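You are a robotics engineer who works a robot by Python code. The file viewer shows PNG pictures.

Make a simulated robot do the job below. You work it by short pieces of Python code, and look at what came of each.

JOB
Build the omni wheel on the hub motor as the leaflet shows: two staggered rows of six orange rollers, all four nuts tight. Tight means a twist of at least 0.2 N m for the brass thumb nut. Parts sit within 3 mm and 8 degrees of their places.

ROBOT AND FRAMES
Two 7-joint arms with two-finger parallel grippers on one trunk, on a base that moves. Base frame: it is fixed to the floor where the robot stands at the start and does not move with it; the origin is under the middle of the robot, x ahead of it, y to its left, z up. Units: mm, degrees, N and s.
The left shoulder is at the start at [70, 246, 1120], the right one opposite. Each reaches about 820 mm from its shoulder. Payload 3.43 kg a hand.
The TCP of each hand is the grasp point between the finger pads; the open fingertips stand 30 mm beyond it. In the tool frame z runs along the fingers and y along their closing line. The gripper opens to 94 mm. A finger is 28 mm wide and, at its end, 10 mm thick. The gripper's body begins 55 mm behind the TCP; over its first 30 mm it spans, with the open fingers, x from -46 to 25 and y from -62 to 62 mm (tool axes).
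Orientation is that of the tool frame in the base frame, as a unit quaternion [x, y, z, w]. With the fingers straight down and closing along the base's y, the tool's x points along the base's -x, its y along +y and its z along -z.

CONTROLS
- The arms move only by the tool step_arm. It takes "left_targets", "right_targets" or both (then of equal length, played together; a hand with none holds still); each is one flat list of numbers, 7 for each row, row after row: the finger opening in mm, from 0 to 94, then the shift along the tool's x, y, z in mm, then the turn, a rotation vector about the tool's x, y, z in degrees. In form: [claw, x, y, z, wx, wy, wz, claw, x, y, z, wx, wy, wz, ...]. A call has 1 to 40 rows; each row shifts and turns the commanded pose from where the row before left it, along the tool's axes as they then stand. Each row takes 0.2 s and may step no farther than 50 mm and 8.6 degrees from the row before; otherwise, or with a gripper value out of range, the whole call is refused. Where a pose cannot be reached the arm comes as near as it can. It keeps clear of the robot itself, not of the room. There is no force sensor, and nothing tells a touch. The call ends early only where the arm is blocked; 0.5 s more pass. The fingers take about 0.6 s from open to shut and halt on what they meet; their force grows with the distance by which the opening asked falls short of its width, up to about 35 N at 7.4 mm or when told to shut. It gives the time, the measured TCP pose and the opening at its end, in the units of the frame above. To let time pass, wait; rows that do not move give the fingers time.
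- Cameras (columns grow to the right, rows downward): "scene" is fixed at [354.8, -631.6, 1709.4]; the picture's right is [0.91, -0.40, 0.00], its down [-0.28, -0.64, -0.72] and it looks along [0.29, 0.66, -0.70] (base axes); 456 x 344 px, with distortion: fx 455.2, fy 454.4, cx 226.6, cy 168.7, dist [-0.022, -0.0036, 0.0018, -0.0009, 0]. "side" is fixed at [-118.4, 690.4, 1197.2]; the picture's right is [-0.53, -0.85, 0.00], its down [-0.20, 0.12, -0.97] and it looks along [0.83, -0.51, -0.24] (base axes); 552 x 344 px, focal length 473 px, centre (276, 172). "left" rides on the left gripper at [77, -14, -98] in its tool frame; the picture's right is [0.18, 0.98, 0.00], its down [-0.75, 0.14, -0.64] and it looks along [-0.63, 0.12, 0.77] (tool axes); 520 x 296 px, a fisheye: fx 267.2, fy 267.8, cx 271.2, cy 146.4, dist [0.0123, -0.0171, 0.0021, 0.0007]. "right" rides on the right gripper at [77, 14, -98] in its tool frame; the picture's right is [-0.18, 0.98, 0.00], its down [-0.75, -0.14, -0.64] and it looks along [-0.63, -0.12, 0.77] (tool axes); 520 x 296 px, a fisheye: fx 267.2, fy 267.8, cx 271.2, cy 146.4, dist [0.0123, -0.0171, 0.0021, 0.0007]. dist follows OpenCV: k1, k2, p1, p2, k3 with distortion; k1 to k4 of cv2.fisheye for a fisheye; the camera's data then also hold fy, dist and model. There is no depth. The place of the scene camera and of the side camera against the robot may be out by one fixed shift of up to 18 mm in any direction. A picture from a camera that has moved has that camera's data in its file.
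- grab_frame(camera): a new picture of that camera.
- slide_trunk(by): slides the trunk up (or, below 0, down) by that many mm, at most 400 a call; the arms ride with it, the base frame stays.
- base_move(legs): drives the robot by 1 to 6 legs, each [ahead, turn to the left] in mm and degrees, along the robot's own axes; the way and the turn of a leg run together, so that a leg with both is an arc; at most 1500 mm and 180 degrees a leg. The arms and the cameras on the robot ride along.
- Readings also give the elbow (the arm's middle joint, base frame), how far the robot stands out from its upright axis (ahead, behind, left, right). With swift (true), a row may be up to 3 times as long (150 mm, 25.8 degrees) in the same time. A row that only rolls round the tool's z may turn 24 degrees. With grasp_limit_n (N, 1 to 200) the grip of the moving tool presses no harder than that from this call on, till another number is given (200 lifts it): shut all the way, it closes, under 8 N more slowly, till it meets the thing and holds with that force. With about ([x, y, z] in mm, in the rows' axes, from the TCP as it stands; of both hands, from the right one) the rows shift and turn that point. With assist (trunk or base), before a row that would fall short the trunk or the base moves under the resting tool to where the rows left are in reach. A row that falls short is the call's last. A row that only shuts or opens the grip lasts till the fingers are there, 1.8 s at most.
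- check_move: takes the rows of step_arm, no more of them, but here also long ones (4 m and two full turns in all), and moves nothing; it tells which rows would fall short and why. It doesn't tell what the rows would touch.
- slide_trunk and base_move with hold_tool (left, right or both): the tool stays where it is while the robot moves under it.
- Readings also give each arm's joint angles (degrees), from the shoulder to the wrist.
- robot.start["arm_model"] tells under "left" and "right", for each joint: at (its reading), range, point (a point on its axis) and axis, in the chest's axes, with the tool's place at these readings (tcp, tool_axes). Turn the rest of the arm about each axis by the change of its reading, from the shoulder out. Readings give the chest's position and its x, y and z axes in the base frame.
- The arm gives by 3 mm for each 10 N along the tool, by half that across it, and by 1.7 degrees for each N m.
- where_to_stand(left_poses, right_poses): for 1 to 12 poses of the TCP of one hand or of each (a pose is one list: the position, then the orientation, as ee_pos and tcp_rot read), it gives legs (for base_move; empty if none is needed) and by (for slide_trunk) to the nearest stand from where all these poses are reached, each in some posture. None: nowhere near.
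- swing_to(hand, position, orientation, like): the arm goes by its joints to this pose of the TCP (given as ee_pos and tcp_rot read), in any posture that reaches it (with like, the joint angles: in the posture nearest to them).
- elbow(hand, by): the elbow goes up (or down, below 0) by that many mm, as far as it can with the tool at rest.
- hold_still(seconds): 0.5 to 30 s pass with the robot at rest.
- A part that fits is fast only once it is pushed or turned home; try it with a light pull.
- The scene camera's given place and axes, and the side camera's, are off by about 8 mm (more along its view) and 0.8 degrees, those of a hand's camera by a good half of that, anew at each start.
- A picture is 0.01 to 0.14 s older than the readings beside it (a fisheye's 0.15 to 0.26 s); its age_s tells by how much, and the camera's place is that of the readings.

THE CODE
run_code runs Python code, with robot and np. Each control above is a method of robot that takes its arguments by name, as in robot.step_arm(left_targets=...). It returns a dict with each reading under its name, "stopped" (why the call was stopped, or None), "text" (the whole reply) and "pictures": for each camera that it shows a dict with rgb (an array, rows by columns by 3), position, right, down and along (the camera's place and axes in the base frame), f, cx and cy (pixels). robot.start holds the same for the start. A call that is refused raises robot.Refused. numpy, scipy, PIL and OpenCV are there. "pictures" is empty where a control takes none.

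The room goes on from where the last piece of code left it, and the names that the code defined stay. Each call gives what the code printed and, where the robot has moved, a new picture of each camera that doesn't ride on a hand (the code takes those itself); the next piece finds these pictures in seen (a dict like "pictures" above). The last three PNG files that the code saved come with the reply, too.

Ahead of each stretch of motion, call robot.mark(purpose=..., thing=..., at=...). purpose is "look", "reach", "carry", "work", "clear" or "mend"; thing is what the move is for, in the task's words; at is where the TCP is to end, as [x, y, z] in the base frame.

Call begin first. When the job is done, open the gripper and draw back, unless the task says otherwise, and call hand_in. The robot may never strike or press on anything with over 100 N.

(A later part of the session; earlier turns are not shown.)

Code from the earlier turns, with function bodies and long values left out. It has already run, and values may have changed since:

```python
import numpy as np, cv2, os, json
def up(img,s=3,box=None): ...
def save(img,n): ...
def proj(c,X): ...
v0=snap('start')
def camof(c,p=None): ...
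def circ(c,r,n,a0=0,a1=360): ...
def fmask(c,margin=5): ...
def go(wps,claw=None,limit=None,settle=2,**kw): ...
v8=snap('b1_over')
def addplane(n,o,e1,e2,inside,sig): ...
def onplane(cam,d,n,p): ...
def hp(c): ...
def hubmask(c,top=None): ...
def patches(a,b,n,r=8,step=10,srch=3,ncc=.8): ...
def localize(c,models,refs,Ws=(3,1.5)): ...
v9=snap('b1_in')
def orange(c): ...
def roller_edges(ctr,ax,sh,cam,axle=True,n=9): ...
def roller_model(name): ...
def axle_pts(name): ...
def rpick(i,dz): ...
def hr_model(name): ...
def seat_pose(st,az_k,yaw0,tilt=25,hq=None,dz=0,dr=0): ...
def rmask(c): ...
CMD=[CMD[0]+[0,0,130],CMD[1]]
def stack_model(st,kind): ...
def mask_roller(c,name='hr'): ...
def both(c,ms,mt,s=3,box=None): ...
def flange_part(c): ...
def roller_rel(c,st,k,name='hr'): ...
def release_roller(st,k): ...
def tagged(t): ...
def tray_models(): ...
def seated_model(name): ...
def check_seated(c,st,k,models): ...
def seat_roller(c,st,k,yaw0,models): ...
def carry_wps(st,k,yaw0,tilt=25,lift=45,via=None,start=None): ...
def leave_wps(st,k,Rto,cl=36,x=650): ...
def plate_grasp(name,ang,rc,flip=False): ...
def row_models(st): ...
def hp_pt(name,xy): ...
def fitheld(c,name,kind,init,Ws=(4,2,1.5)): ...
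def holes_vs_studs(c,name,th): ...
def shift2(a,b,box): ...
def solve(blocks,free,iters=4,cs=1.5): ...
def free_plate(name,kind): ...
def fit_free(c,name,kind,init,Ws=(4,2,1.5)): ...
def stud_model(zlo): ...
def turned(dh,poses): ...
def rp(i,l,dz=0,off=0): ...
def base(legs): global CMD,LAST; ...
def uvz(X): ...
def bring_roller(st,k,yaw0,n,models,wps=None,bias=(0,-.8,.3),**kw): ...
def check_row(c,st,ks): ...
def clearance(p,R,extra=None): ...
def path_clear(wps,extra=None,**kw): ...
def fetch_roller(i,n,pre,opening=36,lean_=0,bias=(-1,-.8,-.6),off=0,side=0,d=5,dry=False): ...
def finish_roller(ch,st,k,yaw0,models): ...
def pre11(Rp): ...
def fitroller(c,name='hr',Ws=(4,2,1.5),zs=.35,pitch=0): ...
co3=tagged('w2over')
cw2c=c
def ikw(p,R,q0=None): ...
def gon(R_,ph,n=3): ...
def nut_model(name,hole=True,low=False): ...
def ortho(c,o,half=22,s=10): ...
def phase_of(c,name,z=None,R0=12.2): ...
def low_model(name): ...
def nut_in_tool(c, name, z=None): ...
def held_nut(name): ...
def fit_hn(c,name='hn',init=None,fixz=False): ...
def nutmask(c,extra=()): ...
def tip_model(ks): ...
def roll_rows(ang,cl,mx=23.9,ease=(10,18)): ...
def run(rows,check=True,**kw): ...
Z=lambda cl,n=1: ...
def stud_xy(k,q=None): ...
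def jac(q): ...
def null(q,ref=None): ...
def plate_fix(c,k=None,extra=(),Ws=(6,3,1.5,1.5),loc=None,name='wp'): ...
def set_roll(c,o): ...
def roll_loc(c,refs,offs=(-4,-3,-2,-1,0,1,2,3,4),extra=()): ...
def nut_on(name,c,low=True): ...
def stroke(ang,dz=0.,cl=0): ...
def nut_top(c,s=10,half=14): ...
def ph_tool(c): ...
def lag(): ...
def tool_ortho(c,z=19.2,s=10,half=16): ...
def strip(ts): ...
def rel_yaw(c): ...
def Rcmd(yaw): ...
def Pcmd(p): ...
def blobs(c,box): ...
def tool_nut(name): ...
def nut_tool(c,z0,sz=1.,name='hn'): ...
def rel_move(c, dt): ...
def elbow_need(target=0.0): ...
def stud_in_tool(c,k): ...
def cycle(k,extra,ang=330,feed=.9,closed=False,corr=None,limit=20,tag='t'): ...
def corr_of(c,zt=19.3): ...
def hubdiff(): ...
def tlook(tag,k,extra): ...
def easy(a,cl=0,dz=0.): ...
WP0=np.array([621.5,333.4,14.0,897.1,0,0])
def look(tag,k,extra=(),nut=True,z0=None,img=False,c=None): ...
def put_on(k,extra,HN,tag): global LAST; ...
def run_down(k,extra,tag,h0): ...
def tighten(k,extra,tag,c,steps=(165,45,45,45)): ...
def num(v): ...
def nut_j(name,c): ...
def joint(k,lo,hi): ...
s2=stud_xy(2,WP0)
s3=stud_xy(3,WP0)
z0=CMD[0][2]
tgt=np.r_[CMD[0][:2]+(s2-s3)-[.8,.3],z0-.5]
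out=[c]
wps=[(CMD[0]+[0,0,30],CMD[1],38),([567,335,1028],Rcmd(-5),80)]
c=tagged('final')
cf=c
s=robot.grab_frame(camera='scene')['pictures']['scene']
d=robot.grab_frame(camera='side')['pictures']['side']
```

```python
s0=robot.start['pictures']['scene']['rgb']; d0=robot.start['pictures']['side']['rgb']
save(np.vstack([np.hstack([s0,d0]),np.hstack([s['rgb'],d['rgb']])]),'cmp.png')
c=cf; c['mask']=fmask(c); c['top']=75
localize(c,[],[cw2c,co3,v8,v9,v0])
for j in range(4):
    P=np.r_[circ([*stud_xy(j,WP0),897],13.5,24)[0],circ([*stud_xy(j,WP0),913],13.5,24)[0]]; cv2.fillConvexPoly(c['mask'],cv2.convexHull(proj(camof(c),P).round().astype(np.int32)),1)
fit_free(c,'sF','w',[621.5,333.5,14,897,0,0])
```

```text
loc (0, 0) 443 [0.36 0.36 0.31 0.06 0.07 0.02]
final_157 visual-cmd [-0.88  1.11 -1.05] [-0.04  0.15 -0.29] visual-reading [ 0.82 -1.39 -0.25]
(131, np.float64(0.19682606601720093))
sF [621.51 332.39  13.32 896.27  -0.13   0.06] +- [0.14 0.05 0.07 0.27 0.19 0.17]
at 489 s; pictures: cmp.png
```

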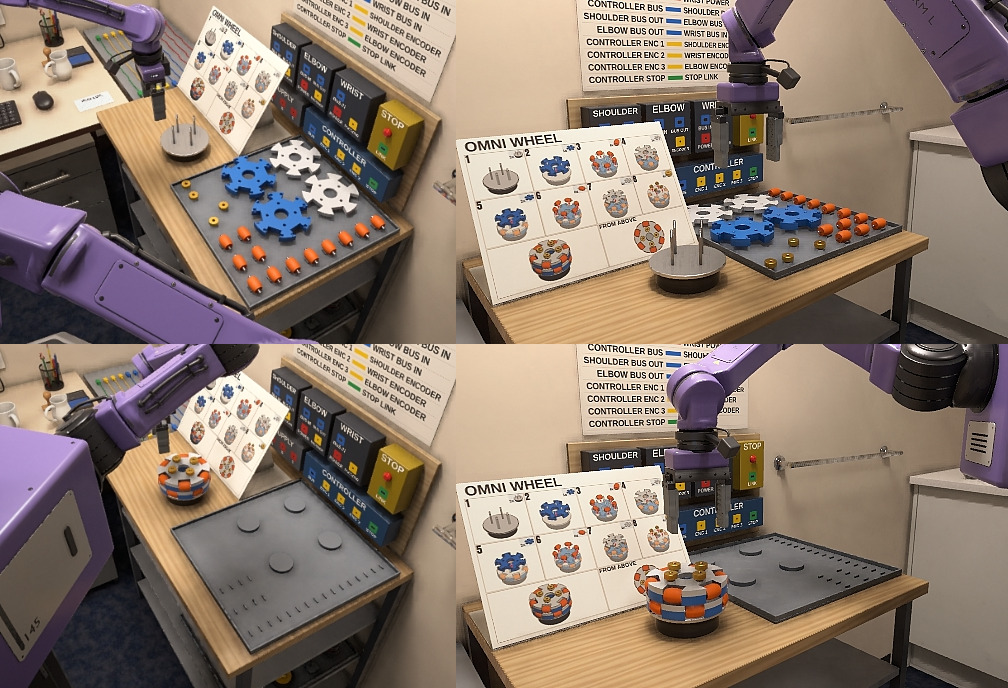

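Request:
hand_in()

```text
Handed in.
```

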